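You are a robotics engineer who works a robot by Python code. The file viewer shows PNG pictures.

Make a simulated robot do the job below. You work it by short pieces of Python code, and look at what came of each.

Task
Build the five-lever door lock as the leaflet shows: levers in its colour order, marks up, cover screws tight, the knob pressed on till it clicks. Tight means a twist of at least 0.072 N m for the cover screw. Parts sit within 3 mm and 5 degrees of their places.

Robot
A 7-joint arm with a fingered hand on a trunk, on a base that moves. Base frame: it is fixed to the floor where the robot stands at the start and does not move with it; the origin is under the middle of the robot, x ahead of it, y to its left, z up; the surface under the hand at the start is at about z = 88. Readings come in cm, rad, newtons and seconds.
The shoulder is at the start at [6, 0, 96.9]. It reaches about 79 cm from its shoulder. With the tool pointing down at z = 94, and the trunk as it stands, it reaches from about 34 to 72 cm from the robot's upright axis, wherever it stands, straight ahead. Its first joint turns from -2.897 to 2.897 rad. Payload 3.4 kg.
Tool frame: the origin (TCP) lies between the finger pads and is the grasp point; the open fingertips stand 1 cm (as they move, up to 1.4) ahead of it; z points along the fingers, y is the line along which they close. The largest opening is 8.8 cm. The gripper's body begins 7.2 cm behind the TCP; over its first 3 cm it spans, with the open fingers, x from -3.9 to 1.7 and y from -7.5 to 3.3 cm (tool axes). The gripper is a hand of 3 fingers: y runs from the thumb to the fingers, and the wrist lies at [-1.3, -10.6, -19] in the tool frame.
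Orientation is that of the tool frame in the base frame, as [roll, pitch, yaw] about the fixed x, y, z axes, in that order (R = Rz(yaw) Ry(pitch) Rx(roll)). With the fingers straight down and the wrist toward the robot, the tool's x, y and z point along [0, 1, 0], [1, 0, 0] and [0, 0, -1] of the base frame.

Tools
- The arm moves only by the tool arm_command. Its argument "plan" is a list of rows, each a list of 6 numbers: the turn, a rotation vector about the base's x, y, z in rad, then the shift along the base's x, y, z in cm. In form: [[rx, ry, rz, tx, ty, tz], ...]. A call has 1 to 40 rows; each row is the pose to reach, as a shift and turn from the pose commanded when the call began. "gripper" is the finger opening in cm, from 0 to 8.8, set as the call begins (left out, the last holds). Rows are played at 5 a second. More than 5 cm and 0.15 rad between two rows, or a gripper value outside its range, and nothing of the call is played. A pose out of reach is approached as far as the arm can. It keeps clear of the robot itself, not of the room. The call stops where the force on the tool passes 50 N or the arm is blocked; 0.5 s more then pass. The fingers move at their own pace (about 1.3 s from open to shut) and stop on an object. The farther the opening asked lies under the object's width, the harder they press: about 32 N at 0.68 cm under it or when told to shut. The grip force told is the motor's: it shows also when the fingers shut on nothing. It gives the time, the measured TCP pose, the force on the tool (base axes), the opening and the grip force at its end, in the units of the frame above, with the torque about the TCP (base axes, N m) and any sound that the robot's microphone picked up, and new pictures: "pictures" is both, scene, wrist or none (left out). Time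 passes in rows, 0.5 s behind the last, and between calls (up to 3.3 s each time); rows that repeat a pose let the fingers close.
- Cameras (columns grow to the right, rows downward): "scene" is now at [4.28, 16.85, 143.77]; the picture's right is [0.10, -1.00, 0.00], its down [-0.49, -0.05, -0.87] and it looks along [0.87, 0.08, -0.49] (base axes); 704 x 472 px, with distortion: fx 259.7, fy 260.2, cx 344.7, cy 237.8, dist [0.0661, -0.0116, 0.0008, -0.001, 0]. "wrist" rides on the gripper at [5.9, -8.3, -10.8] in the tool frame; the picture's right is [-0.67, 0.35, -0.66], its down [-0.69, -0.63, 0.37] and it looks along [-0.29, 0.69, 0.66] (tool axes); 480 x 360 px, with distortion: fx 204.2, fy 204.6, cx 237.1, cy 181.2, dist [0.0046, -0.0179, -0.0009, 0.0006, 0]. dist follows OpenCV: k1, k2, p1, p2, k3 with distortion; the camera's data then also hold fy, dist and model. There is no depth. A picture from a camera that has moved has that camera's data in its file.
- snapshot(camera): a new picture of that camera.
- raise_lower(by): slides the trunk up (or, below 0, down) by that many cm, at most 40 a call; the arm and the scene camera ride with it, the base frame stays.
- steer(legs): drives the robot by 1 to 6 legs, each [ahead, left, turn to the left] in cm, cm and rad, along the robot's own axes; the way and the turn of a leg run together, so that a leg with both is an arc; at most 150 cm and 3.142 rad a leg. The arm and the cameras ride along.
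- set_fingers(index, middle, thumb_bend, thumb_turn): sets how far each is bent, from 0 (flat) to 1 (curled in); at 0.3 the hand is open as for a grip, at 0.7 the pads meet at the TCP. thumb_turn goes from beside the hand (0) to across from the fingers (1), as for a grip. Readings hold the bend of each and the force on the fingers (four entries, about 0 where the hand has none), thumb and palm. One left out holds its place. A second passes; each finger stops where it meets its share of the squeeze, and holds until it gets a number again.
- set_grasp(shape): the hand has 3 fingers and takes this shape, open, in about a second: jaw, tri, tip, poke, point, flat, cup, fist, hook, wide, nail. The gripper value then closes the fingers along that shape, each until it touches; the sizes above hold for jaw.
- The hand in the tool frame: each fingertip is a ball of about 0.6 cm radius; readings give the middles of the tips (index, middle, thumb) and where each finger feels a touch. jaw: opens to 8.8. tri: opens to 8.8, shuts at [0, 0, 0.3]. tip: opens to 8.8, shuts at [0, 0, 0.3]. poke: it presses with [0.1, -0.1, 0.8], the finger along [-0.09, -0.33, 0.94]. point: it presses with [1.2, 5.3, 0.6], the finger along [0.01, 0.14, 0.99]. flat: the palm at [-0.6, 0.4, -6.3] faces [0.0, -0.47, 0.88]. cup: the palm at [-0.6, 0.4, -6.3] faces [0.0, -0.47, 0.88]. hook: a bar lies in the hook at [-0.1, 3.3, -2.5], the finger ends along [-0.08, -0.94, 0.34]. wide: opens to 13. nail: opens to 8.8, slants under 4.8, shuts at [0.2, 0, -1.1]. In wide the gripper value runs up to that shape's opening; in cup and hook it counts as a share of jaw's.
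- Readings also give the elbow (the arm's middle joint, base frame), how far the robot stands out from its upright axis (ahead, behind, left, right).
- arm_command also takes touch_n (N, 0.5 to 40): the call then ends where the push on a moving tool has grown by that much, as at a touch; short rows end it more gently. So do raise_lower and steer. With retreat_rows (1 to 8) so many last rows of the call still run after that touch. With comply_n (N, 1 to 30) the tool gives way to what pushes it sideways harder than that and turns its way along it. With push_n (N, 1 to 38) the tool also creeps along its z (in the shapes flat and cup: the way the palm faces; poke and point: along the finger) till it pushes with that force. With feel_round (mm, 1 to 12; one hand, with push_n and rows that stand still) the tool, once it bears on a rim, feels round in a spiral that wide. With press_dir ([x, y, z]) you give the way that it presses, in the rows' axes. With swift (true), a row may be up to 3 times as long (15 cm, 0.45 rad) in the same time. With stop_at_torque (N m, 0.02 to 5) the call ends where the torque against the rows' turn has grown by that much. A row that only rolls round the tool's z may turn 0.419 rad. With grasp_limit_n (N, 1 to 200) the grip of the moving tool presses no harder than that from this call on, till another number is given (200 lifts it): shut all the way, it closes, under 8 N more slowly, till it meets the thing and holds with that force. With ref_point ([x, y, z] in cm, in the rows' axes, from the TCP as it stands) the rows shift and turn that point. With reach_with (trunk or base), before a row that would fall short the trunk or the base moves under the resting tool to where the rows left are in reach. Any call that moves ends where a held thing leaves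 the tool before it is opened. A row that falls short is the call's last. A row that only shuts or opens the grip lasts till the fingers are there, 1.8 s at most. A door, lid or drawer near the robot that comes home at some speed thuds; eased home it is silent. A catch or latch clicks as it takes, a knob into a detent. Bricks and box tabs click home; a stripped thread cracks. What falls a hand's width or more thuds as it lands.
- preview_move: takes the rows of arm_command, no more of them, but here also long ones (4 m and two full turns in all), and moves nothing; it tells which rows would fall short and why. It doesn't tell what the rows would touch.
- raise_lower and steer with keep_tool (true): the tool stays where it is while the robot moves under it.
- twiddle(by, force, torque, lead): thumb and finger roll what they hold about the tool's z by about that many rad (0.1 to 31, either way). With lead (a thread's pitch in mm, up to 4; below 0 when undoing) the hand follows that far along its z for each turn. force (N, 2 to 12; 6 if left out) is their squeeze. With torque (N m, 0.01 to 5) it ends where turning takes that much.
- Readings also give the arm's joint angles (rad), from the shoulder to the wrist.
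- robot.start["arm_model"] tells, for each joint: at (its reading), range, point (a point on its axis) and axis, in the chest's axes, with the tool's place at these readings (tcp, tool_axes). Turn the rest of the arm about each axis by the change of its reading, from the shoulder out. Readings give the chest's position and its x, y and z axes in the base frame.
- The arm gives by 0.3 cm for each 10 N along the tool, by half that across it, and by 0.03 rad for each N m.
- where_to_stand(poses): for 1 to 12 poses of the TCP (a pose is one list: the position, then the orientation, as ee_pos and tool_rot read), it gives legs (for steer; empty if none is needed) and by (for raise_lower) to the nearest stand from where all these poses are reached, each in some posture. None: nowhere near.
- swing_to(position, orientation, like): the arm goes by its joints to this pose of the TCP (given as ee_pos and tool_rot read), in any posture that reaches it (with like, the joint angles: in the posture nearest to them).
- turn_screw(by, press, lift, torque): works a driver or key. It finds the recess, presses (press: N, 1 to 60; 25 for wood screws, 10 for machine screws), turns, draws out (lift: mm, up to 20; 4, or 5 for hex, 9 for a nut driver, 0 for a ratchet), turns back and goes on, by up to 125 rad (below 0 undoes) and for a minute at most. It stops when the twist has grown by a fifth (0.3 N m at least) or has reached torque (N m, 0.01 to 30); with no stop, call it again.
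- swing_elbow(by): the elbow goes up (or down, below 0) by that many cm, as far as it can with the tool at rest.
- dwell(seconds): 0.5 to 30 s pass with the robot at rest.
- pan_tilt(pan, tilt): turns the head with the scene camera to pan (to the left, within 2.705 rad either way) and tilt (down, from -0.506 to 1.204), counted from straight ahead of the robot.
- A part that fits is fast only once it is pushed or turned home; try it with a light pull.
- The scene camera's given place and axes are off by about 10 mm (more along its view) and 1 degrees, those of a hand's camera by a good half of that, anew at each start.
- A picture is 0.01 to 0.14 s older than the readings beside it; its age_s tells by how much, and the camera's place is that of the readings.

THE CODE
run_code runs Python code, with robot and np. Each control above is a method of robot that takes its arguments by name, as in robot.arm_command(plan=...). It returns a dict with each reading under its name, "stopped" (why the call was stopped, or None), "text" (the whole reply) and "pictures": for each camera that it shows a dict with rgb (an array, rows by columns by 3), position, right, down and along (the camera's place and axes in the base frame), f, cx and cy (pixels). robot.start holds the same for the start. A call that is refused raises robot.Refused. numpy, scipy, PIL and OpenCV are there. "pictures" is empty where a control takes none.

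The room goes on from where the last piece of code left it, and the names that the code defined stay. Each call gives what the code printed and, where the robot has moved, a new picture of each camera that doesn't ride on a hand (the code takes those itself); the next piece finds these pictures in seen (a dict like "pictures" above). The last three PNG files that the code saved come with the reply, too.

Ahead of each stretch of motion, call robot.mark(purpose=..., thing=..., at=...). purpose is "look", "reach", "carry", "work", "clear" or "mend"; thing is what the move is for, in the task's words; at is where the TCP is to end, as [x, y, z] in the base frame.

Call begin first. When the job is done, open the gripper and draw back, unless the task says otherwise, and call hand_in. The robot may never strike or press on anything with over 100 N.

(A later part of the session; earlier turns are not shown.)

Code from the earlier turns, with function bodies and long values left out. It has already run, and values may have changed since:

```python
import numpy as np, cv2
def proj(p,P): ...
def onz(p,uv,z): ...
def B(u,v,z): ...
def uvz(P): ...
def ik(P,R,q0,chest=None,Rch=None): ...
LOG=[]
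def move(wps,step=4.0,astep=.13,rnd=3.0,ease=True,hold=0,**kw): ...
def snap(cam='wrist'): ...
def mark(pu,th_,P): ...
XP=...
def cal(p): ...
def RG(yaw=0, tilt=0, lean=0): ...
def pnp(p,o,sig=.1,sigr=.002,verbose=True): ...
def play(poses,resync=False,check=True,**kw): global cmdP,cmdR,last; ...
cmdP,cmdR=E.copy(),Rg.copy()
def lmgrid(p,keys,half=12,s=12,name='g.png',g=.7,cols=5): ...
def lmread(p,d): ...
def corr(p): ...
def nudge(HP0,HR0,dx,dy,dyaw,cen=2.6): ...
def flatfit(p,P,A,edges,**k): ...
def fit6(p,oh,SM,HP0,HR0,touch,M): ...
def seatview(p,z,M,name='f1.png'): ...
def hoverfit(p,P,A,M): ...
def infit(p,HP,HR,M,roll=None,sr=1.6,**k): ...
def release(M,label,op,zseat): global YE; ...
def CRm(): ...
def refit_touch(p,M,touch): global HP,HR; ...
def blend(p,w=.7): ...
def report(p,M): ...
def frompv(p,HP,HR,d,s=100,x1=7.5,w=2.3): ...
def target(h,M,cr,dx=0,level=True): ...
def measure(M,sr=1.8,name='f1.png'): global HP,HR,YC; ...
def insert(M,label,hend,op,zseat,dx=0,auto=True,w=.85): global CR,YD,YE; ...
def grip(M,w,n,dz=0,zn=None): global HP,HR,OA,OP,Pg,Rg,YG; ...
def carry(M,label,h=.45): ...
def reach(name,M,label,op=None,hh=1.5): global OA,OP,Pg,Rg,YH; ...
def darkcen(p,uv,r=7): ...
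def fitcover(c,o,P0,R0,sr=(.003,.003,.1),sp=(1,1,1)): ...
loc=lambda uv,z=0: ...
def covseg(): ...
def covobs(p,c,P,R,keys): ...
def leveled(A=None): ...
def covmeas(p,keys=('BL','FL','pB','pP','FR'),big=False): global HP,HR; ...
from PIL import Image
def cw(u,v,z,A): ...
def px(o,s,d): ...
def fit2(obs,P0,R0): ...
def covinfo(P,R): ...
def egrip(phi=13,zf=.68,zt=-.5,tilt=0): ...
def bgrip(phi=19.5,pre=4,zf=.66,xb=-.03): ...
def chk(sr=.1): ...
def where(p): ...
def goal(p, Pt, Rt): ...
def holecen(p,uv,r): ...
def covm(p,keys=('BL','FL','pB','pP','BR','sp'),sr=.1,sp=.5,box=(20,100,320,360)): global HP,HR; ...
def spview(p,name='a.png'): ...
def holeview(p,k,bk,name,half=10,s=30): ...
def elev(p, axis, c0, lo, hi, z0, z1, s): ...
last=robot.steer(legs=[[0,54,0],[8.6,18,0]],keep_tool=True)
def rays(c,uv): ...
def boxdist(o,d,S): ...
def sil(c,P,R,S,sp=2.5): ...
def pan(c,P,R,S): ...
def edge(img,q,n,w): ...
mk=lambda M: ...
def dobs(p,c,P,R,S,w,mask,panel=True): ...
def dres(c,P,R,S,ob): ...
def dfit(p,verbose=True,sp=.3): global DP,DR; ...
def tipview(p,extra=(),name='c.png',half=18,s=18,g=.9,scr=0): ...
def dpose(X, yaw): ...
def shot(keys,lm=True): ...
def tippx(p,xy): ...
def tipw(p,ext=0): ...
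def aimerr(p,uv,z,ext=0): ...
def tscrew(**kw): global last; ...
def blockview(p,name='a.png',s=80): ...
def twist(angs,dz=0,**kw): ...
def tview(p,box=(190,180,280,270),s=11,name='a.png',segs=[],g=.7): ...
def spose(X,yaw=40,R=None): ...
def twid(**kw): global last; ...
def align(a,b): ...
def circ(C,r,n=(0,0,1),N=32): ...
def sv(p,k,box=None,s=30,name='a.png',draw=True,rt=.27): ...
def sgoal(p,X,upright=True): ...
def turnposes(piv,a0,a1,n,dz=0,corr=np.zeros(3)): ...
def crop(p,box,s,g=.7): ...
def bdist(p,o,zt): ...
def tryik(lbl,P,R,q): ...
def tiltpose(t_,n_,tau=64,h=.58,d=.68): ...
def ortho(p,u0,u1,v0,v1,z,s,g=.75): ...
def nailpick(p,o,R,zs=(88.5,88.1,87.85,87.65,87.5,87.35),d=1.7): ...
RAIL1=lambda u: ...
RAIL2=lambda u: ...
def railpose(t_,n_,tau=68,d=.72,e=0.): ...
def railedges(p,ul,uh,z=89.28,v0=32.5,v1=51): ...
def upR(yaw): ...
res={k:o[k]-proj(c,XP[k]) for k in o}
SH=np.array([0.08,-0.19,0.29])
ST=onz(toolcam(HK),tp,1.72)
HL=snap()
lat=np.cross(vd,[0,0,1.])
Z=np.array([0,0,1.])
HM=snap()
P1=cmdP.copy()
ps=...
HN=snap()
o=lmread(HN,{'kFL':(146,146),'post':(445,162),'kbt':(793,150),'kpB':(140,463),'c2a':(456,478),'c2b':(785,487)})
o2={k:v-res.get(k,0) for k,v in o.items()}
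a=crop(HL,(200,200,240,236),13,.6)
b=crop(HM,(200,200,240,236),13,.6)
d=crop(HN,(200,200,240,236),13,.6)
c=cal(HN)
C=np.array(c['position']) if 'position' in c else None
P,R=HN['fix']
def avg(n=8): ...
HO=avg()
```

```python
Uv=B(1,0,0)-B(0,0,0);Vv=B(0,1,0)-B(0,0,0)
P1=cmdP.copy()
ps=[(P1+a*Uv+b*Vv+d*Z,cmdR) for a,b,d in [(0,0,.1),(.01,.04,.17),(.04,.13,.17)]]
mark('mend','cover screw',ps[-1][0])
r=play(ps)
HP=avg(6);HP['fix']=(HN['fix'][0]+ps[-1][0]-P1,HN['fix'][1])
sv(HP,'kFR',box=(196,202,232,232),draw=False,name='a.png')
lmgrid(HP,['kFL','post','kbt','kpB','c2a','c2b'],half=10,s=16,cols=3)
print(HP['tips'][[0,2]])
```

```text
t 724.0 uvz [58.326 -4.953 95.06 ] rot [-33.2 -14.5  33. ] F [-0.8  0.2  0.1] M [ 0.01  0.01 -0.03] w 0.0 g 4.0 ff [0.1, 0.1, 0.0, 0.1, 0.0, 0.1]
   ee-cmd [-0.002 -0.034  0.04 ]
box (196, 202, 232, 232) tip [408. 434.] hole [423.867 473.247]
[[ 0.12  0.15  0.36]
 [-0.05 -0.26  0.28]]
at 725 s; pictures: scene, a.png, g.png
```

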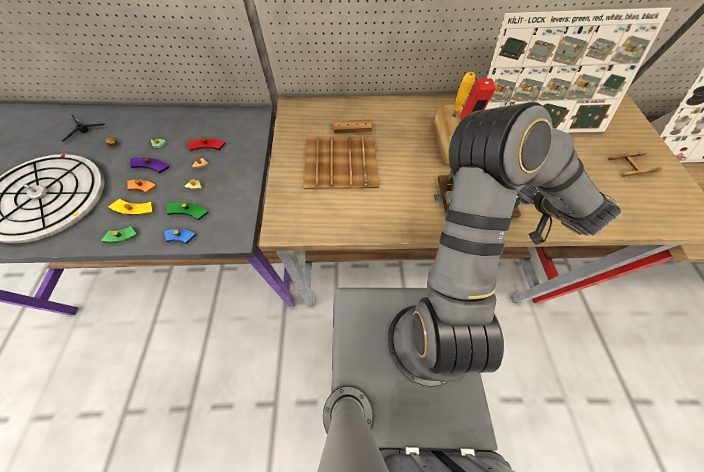

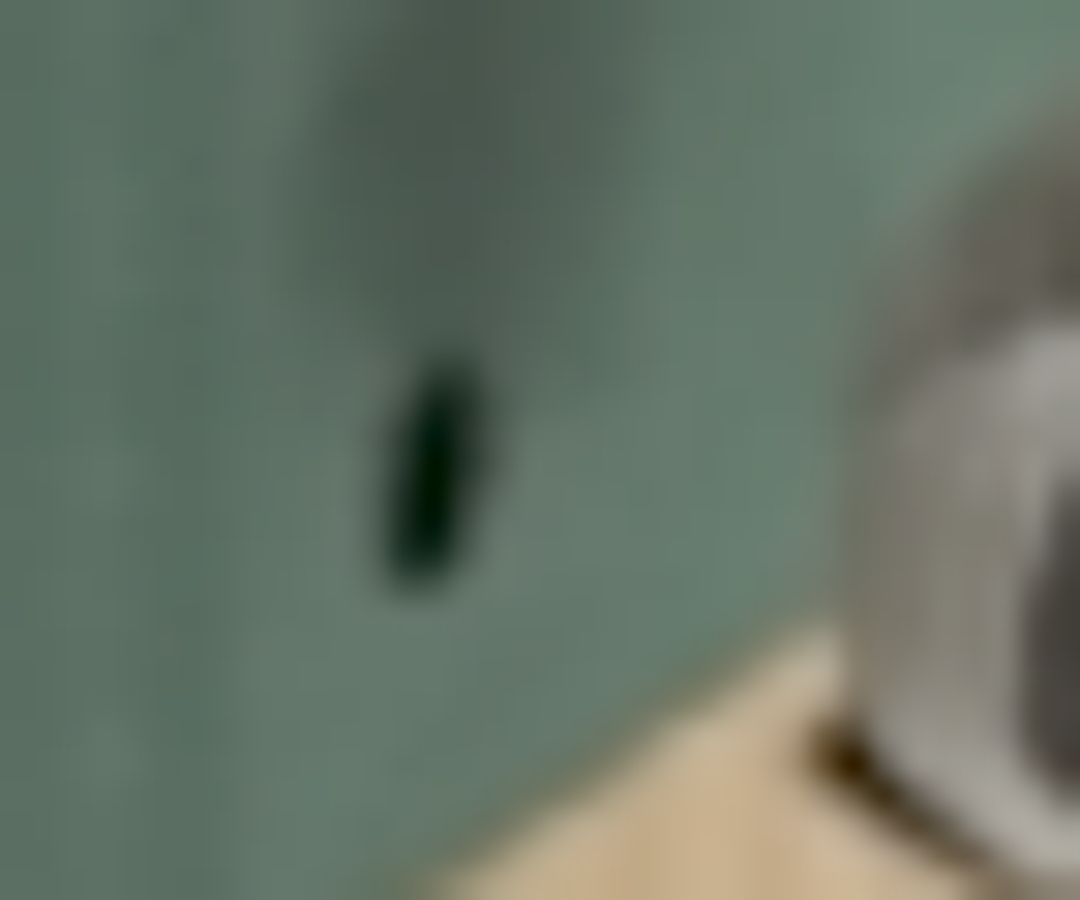

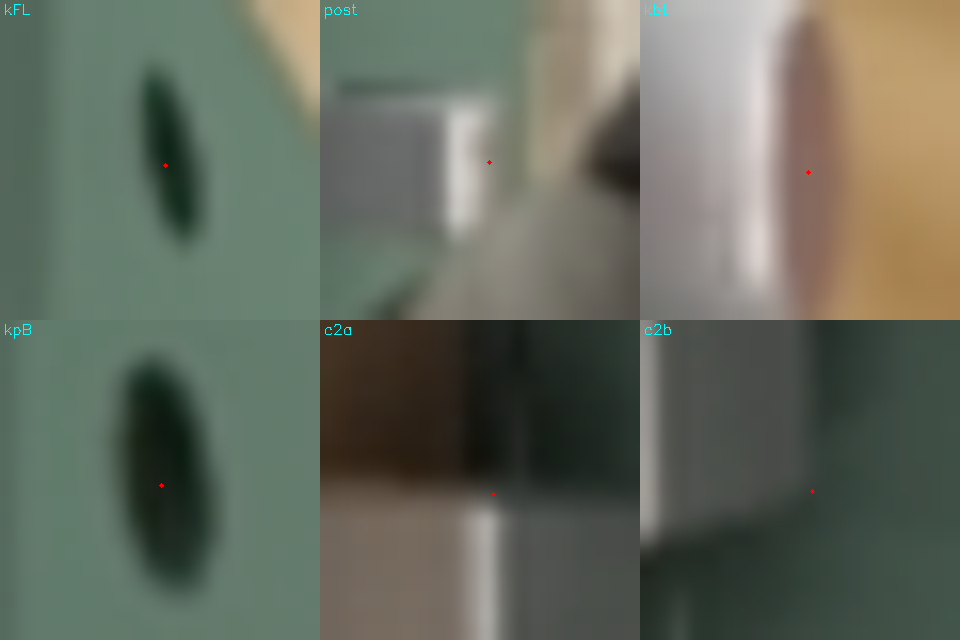

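```python
print(last['text'])
Image.fromarray(HP['rgb']).resize((1440,1080),Image.BICUBIC).save('a.png')
s=robot.snapshot(camera='scene')['pictures']['scene']
Image.fromarray(s['rgb'][60:300,400:704]).resize((1216,960),Image.BICUBIC).save('b.png')
```

```text
time_s: 724.0
ee_pos: [58.3, 5.25, 95.06]
tool_rot: [3.061, 0.619, 2.316]
ft_force: [-0.8, 0.1, 0.1]
wrist_torque: [0.01, 0.01, -0.03]
width: 0.0
grip_force: 4.0
shape: tip
bend: [0.7, 0.94, 0.7, 1.0]
finger forces: [0.1, 0.1, 0.0, 0.1, 0.0, 0.1]
fingertips: [[0.12, 0.15, 0.36], [-0.75, -0.29, -4.19], [-0.05, -0.26, 0.28]]
joint angles: [-0.037, 0.778, -1.103, 2.084, -1.199, -1.21, 0.164]
elbow: [37.36, 29.23, 128.38]
joints allow a turn about the tool's z of: [6.283, -4.712]
trunk travel left (down, up): [-58.2, 0.8]
robot x, y, heading: [11.61, 27.41, 0.166]
stands out: [45.0, 27.6, 27.2, 32.9]
chest position: [11.66, 27.15, 110.82]
chest axes: [[0.9858, 0.1678, 0.0003], [-0.1678, 0.9858, -0.0002], [-0.0003, 0.0001, 1.0]]
head pan, tilt: [0.002, 1.1]
at 725 s; pictures: a.png, b.png
```

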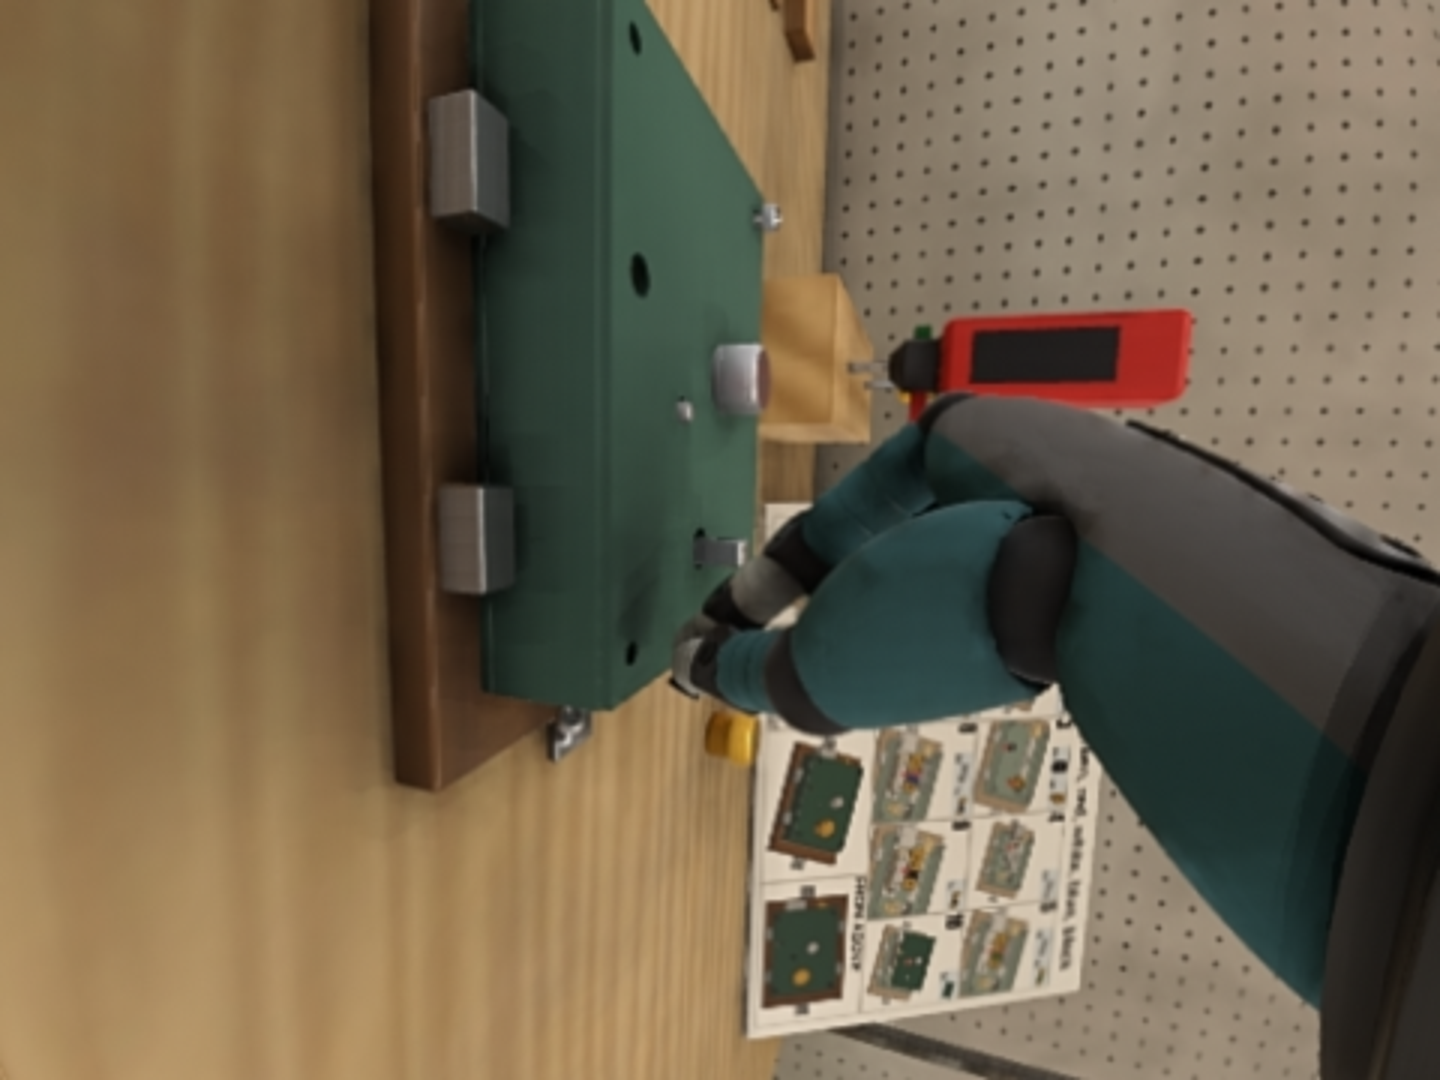

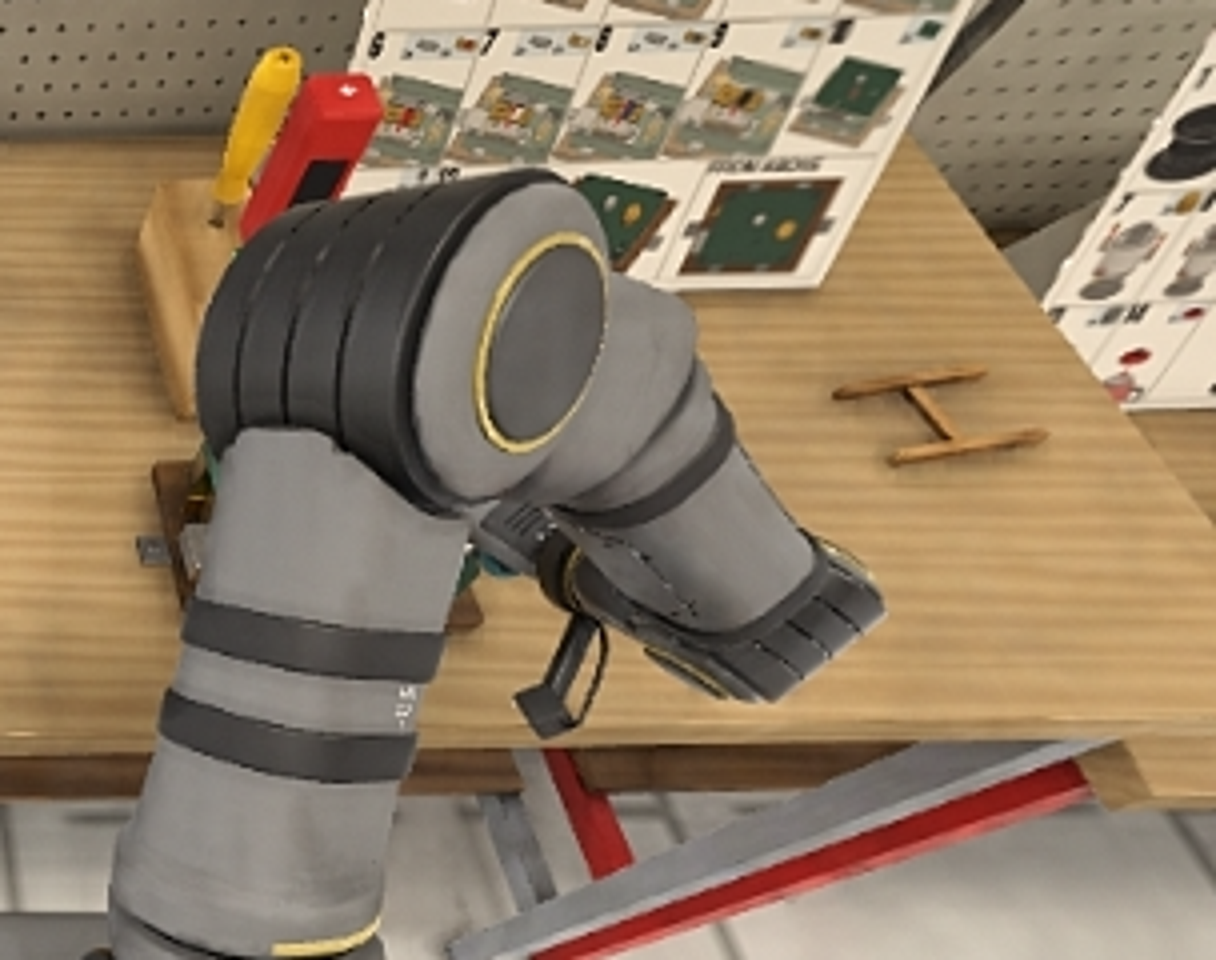

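```python
HQ=avg(6);HQ['fix']=HP['fix']
a=crop(HN,(165,220,225,280),12,.6);b=crop(HQ,(165,220,225,280),12,.6)
Image.fromarray(np.hstack([a,b])).save('b.png')
Image.fromarray(HQ['rgb']).resize((1440,1080),Image.BICUBIC).save('a.png')
print(uvz(XP['tabR']),uvz(XP['tabL']))
for k,v in XP.items(): print(k,uvz(v))
```

```text
[63.284 -9.446 88.485] [62.942 12.883 88.51 ]
bBL [67.994  8.677 92.814]
bBR [68.199 -5.092 92.817]
bFR [58.215 -5.244 92.88 ]
pinL [66.187  2.116 91.806]
pinP [61.087  0.874 93.413]
post [62.739 -3.101 94.587]
tabR [63.284 -9.446 88.485]
fol [76.24  15.719 90.152]
stFLt [75.487  8.962 95.031]
stFRt [75.683  2.013 95.034]
stFLb [75.48   8.959 88.168]
stFRb [75.819  2.094 88.086]
leafBL [88.612 -2.286 88.43 ]
bdFR [55.895 -8.338 88.849]
bFL [57.997  8.505 92.837]
pinB [58.434  3.627 92.198]
tabL [62.942 12.883 88.51 ]
rkFR [66.928 30.236 88.273]
rkBR [87.873 30.658 88.331]
s1 [92.519 42.232 90.749]
s2 [92.852 39.273 90.74 ]
s3 [93.136 36.295 90.739]
bdBL [70.255 11.752 89.445]
lf0 [ 92.084 -11.946  95.599]
lf1 [ 96.384 -19.86  103.201]
lf3 [100.896 -19.964 110.874]
lf4 [ 96.997 -11.84  104.149]
lf5 [ 89.562 -20.41   91.379]
lf9 [ 92.021 -21.897  95.779]
lf11 [ 90.736 -20.177  93.44 ]
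lf13 [ 98.581 -10.169 106.745]
lf14 [ 99.943 -13.013 109.126]
lf15 [ 91.987 -17.27   95.51 ]
lf16 [ 96.519 -16.232 103.379]
lf17 [ 97.661 -17.356 105.34 ]
lf18 [ 94.358 -15.621  99.608]
lf19 [ 95.165 -11.039 100.895]
lf20 [ 96.648  -8.255 103.425]
lf21 [ 94.972 -19.06  100.799]
lf22 [100.566 -22.33  113.016]
lf23 [ 99.449 -18.502 108.205]
lf24 [ 88.954 -18.418  90.317]
lf25 [ 98.66  -21.609 107.142]
lf26 [ 92.64  -19.022  96.756]
lf27 [ 90.622 -17.407  93.225]
lf28 [ 89.603 -23.168  91.406]
lf29 [93.695 -8.785 98.288]
lf31 [ 93.991 -11.736  98.934]
lf32 [ 90.453 -12.686  92.863]
lf33 [ 95.521 -13.82  101.727]
lf34 [ 94.785  -8.521 100.187]
lf35 [ 95.406 -21.842 101.688]
lf36 [ 93.822 -19.674  98.846]
lf37 [ 90.019 -15.242  92.105]
lf38 [ 99.62  -15.891 108.672]
lf39 [ 93.118 -14.175  97.43 ]
lf40 [ 98.538 -13.642 106.216]
lf42 [ 88.583 -16.366  89.675]
blkFRb [91.782 31.108 88.018]
blkFRt [91.853 31.074 89.493]
blkBRt [95.87  31.659 89.339]
blkBRb [95.763 31.502 88.044]
ltipb [89.26  25.178 88.07 ]
ltipt [89.357 25.361 89.385]
wMa [63.015  9.65  92.807]
wMb [63.015  9.351 92.812]
wMc [64.965  9.689 92.772]
wMd [64.956  9.435 92.806]
wFa [57.324  9.566 92.946]
wFb [57.327  9.295 92.883]
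wFc [58.989  9.561 92.817]
wFd [58.978  9.27  92.75 ]
wBa [67.145  9.752 92.832]
wBb [67.147  9.504 92.868]
stump [61.022  5.725 92.61 ]
c1a [55.831  6.611 90.6  ]
c1b [57.015  4.434 90.6  ]
c1c [55.848  4.439 90.6  ]
c2a [56.001 -1.264 90.6  ]
c2b [57.088 -3.563 90.6  ]
c2c [56.163 -3.552 90.6  ]
bdFL [55.548 11.136 89.5  ]
caseFR [57.148 -6.178 92.83 ]
btl [59.667 -1.319 90.35 ]
kBL [68.036  8.71  93.06 ]
kBR [68.225 -5.079 93.06 ]
kFL [58.025  8.531 93.06 ]
kFR [58.236 -5.232 93.06 ]
kpB [58.46   3.637 93.06 ]
kbt [64.466  2.249 94.5  ]
stH [80.822  5.629 95.03 ]
pTL [ 78.74    6.737 107.567]
pTR [ 78.786   4.165 107.567]
pBL [ 78.682   6.757 101.191]
pBR [ 78.804   4.188 101.165]
dtop [ 80.848   5.515 110.6  ]
s4 [93.518 33.353 90.721]
cBL [69.     9.789 93.06 ]
kBL0 [68.014  8.684 93.06 ]
Bt [86.58  27.037 88.28 ]
Bn [84.926 25.301 88.48 ]
at 725 s; pictures: b.png, a.png
```

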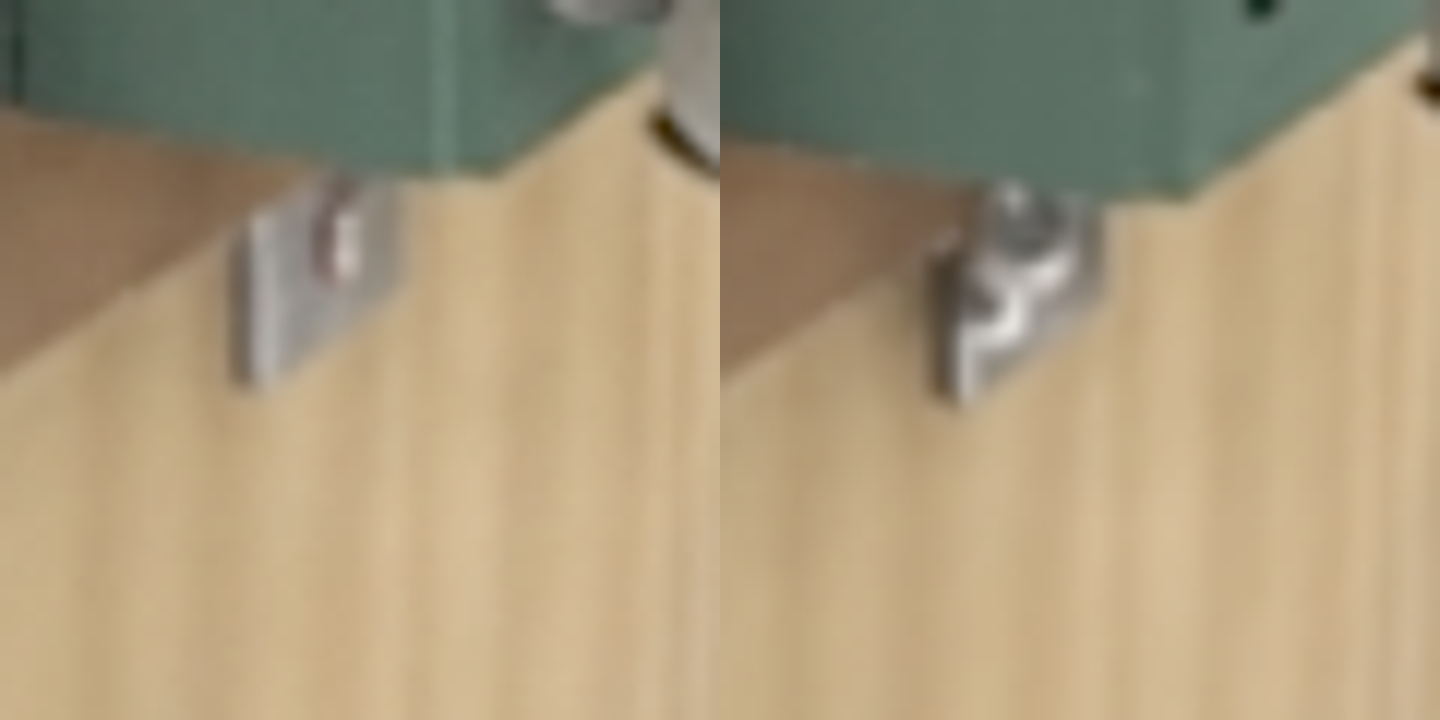

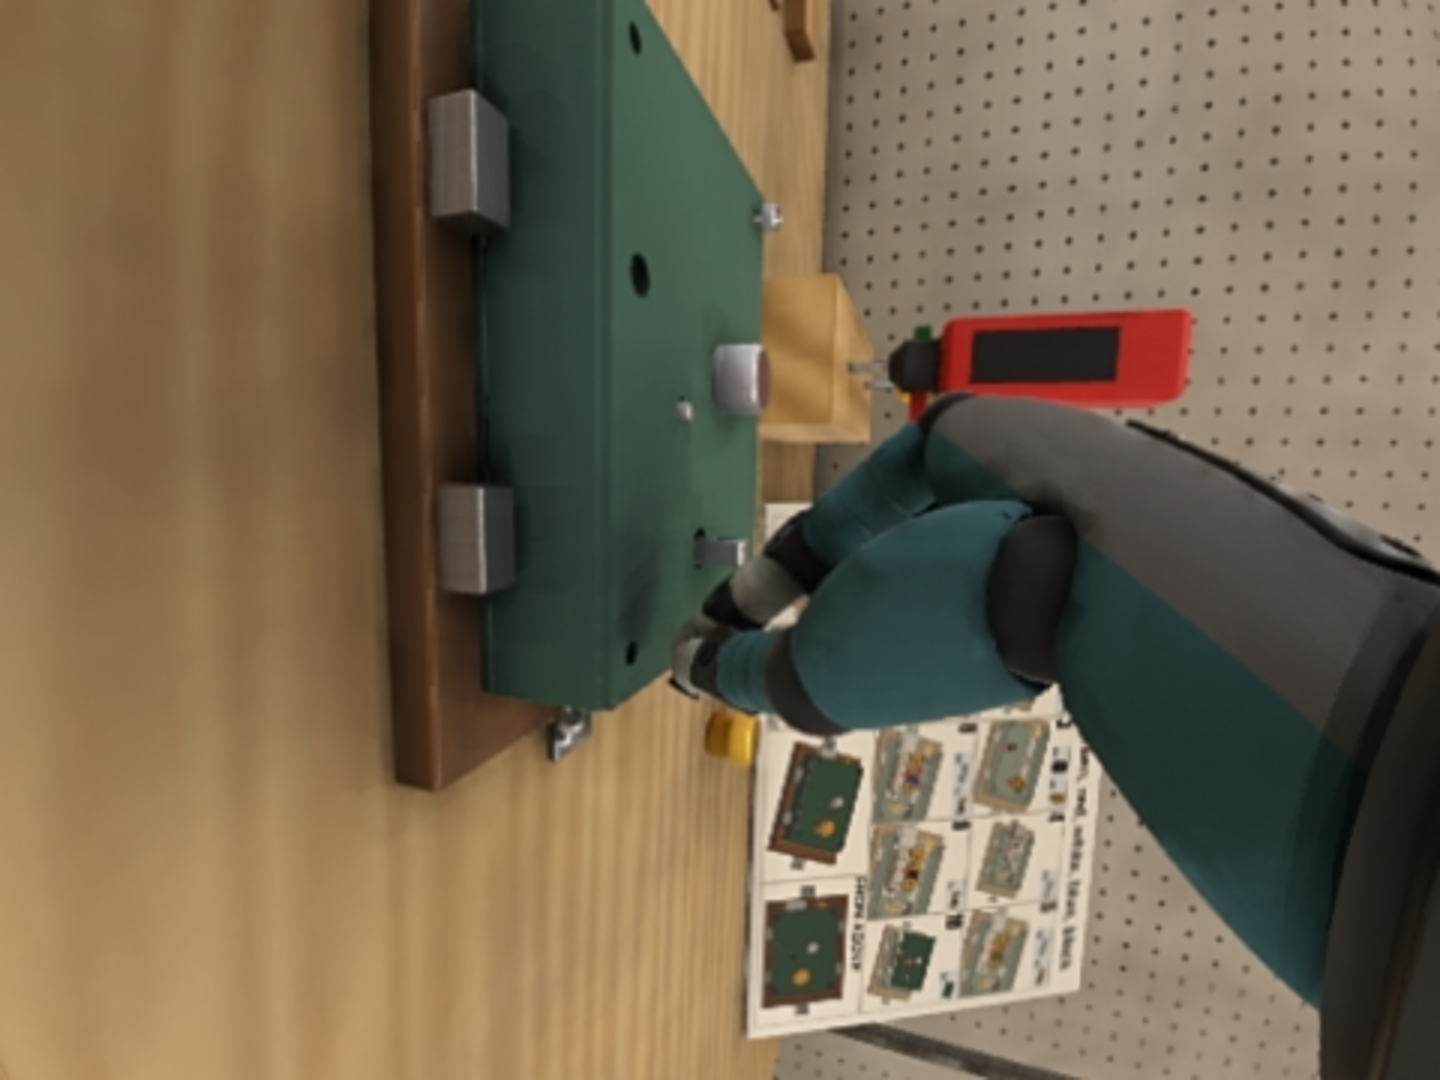

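```python
c=cal(HQ)
o=px((165,220),12,{'h':(1028-720,232),'t':(990-720,315),'tabFR':(962-720,405),'tabBR':(1105-720,292),'tabFL':(955-720,240)})
for k,z in [('h',88.85),('t',88.6),('tabFR',88.35),('tabBR',88.35),('tabFL',88.35)]: print(k,uvz(onz(c,o[k],z)))
am=robot.start['arm_model'];print(am)
shp=[(l[2]['time_s'],l[2]['shape'],l[2]['width'],l[2].get('touch'),l[2]['fingertips']) for l in LOG if l[2]['shape']=='nail']
for s_ in shp: print(s_)
```

```text
h [62.303 -8.95  88.85 ]
t [62.123 -9.638 88.6  ]
tabFR [ 62.088 -10.448  88.35 ]
tabBR [ 64.394 -10.345  88.35 ]
tabFL [61.989 -8.983 88.35 ]
{'at': [0.16458, 0.12549, -0.29793, 1.17688, 0.31643, 1.25995, -0.45553], 'range': [[-2.86234, 2.86234], [-1.46608, 2.05949], [-2.56563, 2.56563], [0.03491, 2.56563], [-2.86234, 2.86234], [-2.00713, 2.00713], [-3.00197, 3.00197]], 'point': [[6.03, -0.03, -15.32], [6.04, -0.03, 0.03], [7.0, -0.2, 7.78], [12.3, -2.1, 25.45], [20.14, -5.74, 31.43], [38.46, -14.59, 37.13], [42.67, -14.59, 31.54]], 'axis': [[-0.0004, 0.0003, -1.0], [0.1638, 0.9865, 0.0003], [0.1239, -0.0208, 0.9921], [0.4438, 0.8954, -0.0366], [0.8671, -0.4188, 0.2698], [0.3514, 0.898, 0.2647], [0.6014, 0.0001, -0.7989]], 'slides': [False, False, False, False, False, False, False], 'tcp': [49.04, -13.32, 18.14], 'tool_axes': [[0.0, 1.0, 0.0001], [1.0, 0.0, -0.0005], [-0.0005, 0.0001, -1.0]]}
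(12.3, 'nail', 2.18, None, [[0.13, 1.68, -1.1], [-0.8, -0.38, -3.89], [0.13, -1.67, -1.07]])
(13.6, 'nail', 2.18, None, [[0.13, 1.68, -1.1], [-0.8, -0.38, -3.89], [0.13, -1.67, -1.07]])
(16.6, 'nail', 2.19, None, [[0.13, 1.68, -1.1], [-0.8, -0.38, -3.89], [0.13, -1.67, -1.07]])
(18.2, 'nail', 2.19, None, [[0.13, 1.68, -1.1], [-0.8, -0.38, -3.89], [0.13, -1.67, -1.07]])
(19.8, 'nail', 2.19, None, [[0.13, 1.68, -1.1], [-0.8, -0.38, -3.89], [0.13, -1.67, -1.07]])
(632.9, 'nail', 1.67, None, [[0.31, 1.39, -1.06], [-0.79, -0.26, -4.0], [0.23, -1.45, -1.22]])
(636.9, 'nail', 1.67, [[0.52, 1.07, -0.38], None, [-0.03, -1.14, -0.42]], [[0.24, 1.44, -0.94], [-0.79, -0.26, -4.0], [0.2, -1.46, -1.09]])
(638.5, 'nail', 0.0, [[0.39, -0.09, -0.93], None, [0.34, -0.37, -1.01]], [[0.41, 0.27, -1.05], [-0.67, -0.33, -4.32], [0.35, -0.9, -1.19]])
(639.5, 'nail', 0.0, [[0.2, -0.14, -0.71], None, [0.24, -0.34, -0.68]], [[0.45, 0.37, -1.09], [-0.71, -0.29, -4.54], [0.36, -0.78, -1.2]])
(642.5, 'nail', 0.0, [[0.27, -0.17, -0.64], None, [0.34, -0.39, -0.72]], [[0.46, 0.34, -1.13], [-0.71, -0.29, -4.54], [0.19, -0.9, -1.19]])
(644.0, 'nail', 0.0, [[0.21, -0.12, -0.66], None, [0.35, -0.47, -0.77]], [[0.46, 0.34, -1.13], [-0.71, -0.29, -4.54], [0.19, -0.9, -1.19]])
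(648.5, 'nail', 1.65, None, [[0.17, 1.45, -1.11], [-0.69, -0.3, -4.03], [0.16, -1.53, -1.18]])
(651.2, 'nail', 1.61, [[0.47, 1.0, -0.35], None, None], [[0.19, 1.34, -0.99], [-0.69, -0.3, -4.03], [0.16, -1.53, -1.18]])
(653.5, 'nail', 0.13, [[0.41, 0.27, -0.95], None, [0.2, -0.42, -1.01]], [[0.4, 0.39, -1.12], [-0.67, -0.34, -4.68], [0.16, -0.72, -1.18]])
(654.4, 'nail', 0.02, [[0.24, -0.11, -0.88], None, [0.32, -0.33, -0.76]], [[0.25, 0.25, -1.08], [-0.73, -0.29, -4.86], [0.19, -0.68, -1.23]])
(656.8, 'nail', 0.02, [[0.14, -0.09, -0.64], None, [0.34, -0.28, -0.8]], [[0.4, 0.23, -1.12], [-0.73, -0.29, -4.86], [0.19, -0.68, -1.23]])
(658.3, 'nail', 0.02, [[0.38, -0.11, -0.69], None, [0.38, -0.39, -0.81]], [[0.4, 0.23, -1.12], [-0.73, -0.29, -4.86], [0.19, -0.68, -1.23]])
(660.9, 'nail', 1.71, None, [[0.21, 1.39, -1.13], [-0.68, -0.29, -3.97], [0.19, -1.42, -1.2]])
(674.2, 'nail', 2.1, None, [[0.2, 1.34, -1.09], [-0.67, -0.27, -4.05], [0.19, -1.97, -1.13]])
(676.1, 'nail', 1.75, [[0.49, 1.12, -0.49], None, [-0.1, -1.03, -0.54]], [[0.2, 1.34, -1.09], [-0.66, -0.29, -3.93], [0.19, -1.47, -1.18]])
(678.2, 'nail', 0.02, [[0.41, 0.1, -0.89], None, [0.18, -0.41, -0.98]], [[0.46, 0.46, -1.14], [-0.68, -0.31, -4.65], [0.19, -0.77, -1.25]])
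(680.5, 'nail', 0.0, [[0.2, 0.01, -0.65], None, [0.18, -0.24, -0.84]], [[0.46, 0.46, -1.14], [-0.69, -0.21, -4.82], [0.13, -0.69, -1.16]])
(682.3, 'nail', 0.0, [[0.22, 0.04, -0.71], None, [0.16, -0.3, -0.79]], [[0.46, 0.46, -1.14], [-0.69, -0.21, -4.82], [0.13, -0.69, -1.16]])
(683.1, 'nail', 0.0, [[0.02, -0.11, -0.69], None, [0.24, -0.28, -0.76]], [[0.3, 0.31, -1.07], [-0.69, -0.21, -4.82], [0.2, -0.77, -1.16]])
(685.8, 'nail', 1.8, None, [[0.16, 1.54, -0.96], [-0.67, -0.35, -3.94], [0.24, -1.5, -1.28]])
(688.3, 'nail', 1.8, None, [[0.16, 1.54, -0.96], [-0.67, -0.35, -3.94], [0.24, -1.5, -1.28]])
(689.9, 'nail', 1.85, [[0.5, 1.25, -0.54], None, None], [[0.17, 1.51, -1.12], [-0.67, -0.35, -3.94], [0.24, -1.5, -1.28]])
(692.1, 'nail', 0.16, [[0.47, 0.24, -0.76], None, [0.23, -0.46, -0.9]], [[0.33, 0.45, -1.11], [-0.68, -0.29, -4.74], [0.16, -0.81, -1.22]])
(695.1, 'nail', 0.01, [[0.3, -0.03, -0.68], None, [0.34, -0.3, -0.74]], [[0.47, 0.46, -1.09], [-0.7, -0.21, -4.74], [0.19, -0.72, -1.17]])
(696.5, 'nail', 0.04, [[0.31, 0.0, -0.81], None, [0.23, -0.29, -0.79]], [[0.47, 0.46, -1.09], [-0.7, -0.21, -4.74], [0.19, -0.72, -1.17]])
(697.3, 'nail', 0.04, [[0.23, 0.0, -0.76], None, [0.27, -0.22, -0.8]], [[0.47, 0.46, -1.09], [-0.7, -0.21, -4.74], [0.26, -0.76, -1.26]])
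(700.0, 'nail', 1.78, None, [[0.11, 1.52, -1.1], [-0.64, -0.33, -4.0], [0.26, -1.56, -1.19]])
at 725 s; pictures: none, as the robot has not moved
```

```python
wps=[(B(60,-7.5,97),RG(33,22)),(B(65,-12,94.5),RG(28,0))]
q=np.array(last['joint angles'])
for P,R in wps:
    q,e=ik(P,R,q);print(np.round(q,2),round(e,2))
mark('mend','cover screw',wps[-1][0])
move(wps)
HR=avg(4);HR['fix']=(HR['ee'],HR['R'])
c=cal(HR);t=proj(c,XP['tabR']);print(t)
Image.fromarray(crop(HR,(int(t[0])-35,int(t[1])-30,int(t[0])+35,int(t[1])+30),16,.7)).save('a.png')
Image.fromarray(HR['rgb']).resize((1200,900),Image.BICUBIC).save('b.png')
lmgrid(HR,['kFL','kFR','post','kbt','kpB','c2a','c2b','c1a'],half=10,s=14,cols=4)
```

```text
[ 0.04  0.89 -1.16  1.75 -1.47 -1.28  0.65] 0.0
[ 0.48  1.26 -1.04  0.87 -1.51 -1.52  1.35] 0.0
t 727.1 uvz [ 64.917 -12.147  94.69 ] rot [-0.1 -0.  28.4] F [-0.3 -0.8  0.7] M [ 0.02  0.01 -0.02] w 0.0 g 4.1 ff [0.0, 0.0, 0.1, 0.0, 0.0, 0.0]
   ee-cmd [-0.083 -0.147  0.19 ]
[163.349 212.734]
at 730 s; pictures: scene, a.png, b.png, g.png
```

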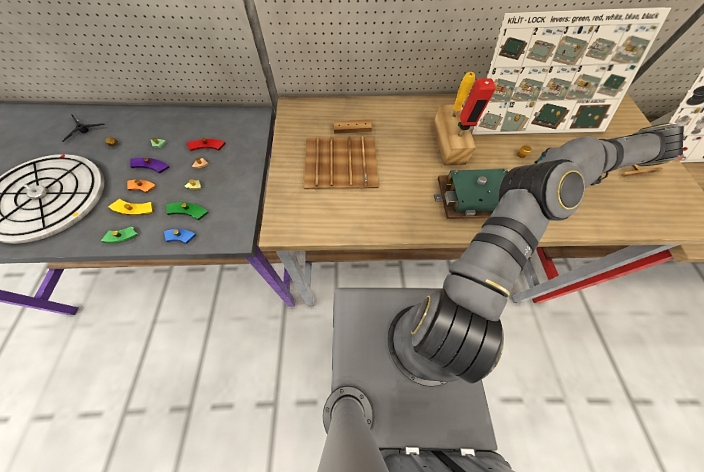

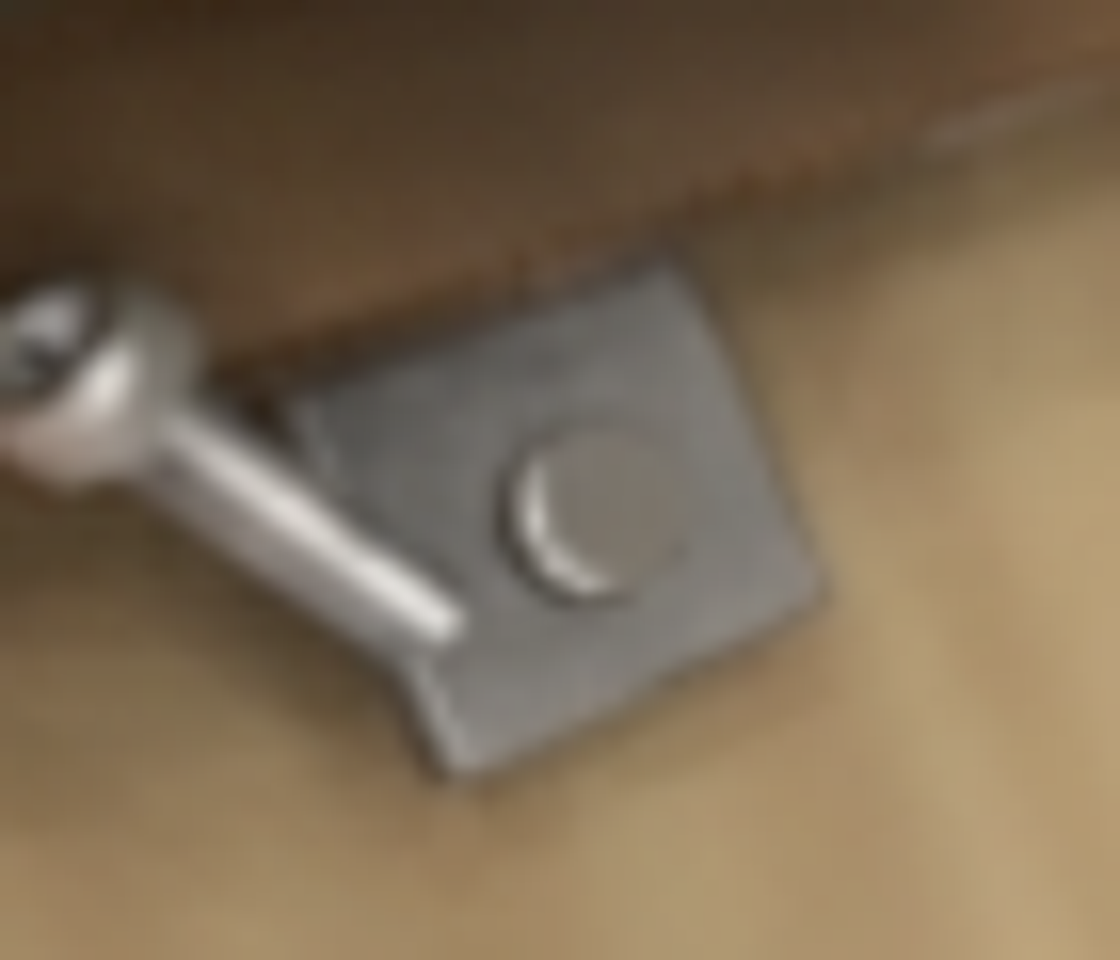

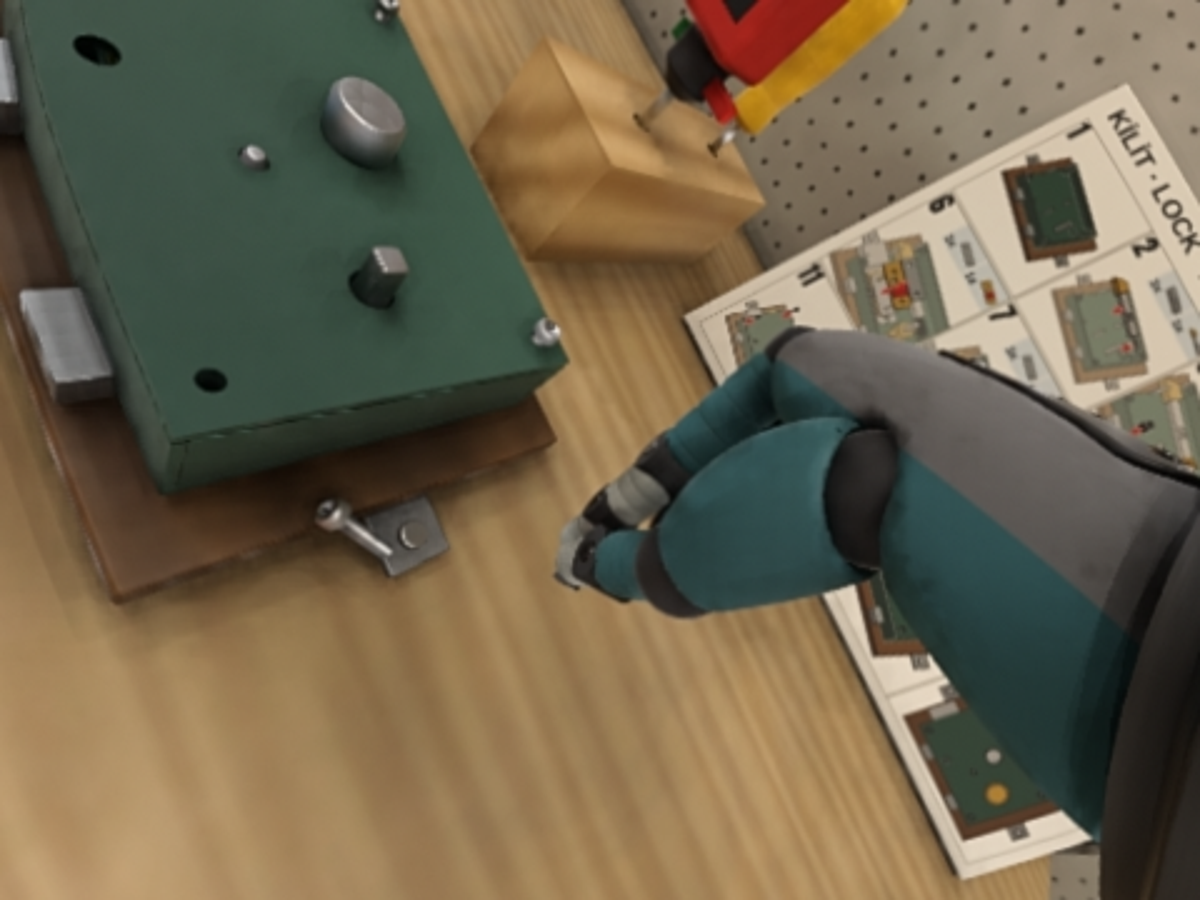

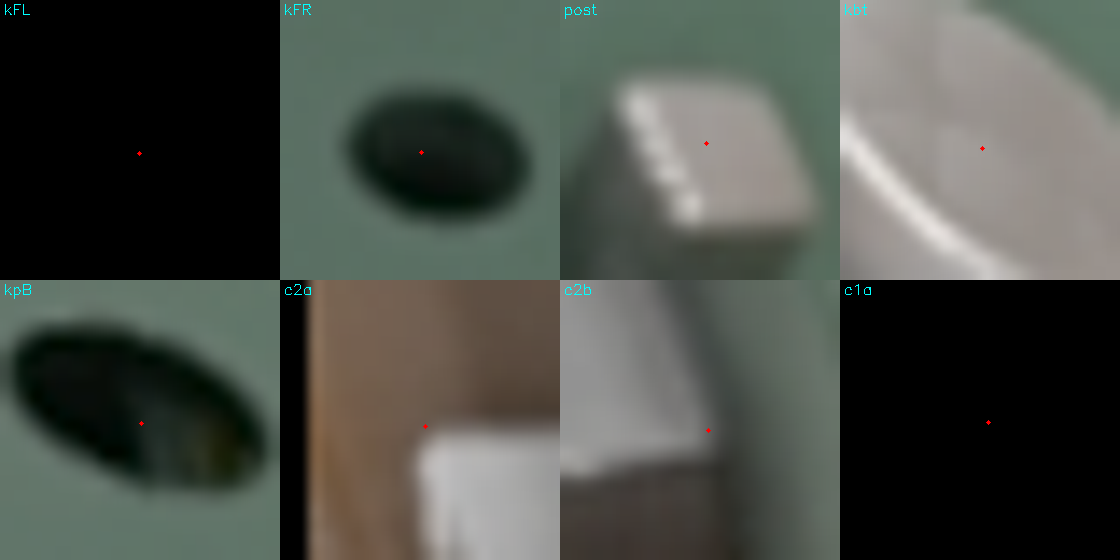

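```python
o=lmread(HR,{'kFR':(438,156),'post':(714,150),'kpB':(137,408),'c2a':(420,433),'c2b':(716,460)})
o.update(px((128,182),16,{'tabR':(598,510)}))
pnp(HR,o)
o=lmread(HP,{'kFL':(171,156),'kbt':(813,168),'kpB':(166,478),'c2a':(490,498),'c2b':(816,494)});o={k:v-res.get(k,0) for k,v in o.items()}
o.update(px((196,202),30,{'kFR':(435,475)}))
pnp(HP,o);HQ['fix']=HP['fix']
Image.fromarray(crop(HR,(120,192,165,232),24,.6)).save('a.png')
Image.fromarray(crop(HQ,(174,229,204,259),32,.7)).save('b.png')
```

```text
pnp [-0.004  0.101 -0.135] [-0.006  0.007 -0.157] {'kFR': [-0.3, 0.6], 'post': [0.6, -0.4], 'kpB': [0.2, 0.5], 'c2a': [0.2, 0.0], 'c2b': [-0.2, -1.3], 'tabR': [-0.4, 0.0]}
pnp [ 0.018 -0.004 -0.025] [ 0.016  0.013 -0.049] {'kFL': [0.1, 0.2], 'kbt': [-0.1, 0.2], 'kpB': [0.0, -0.4], 'c2a': [0.1, -0.1], 'c2b': [0.0, 0.0], 'kFR': [-0.1, 0.1]}
at 730 s; pictures: a.png, b.png
```

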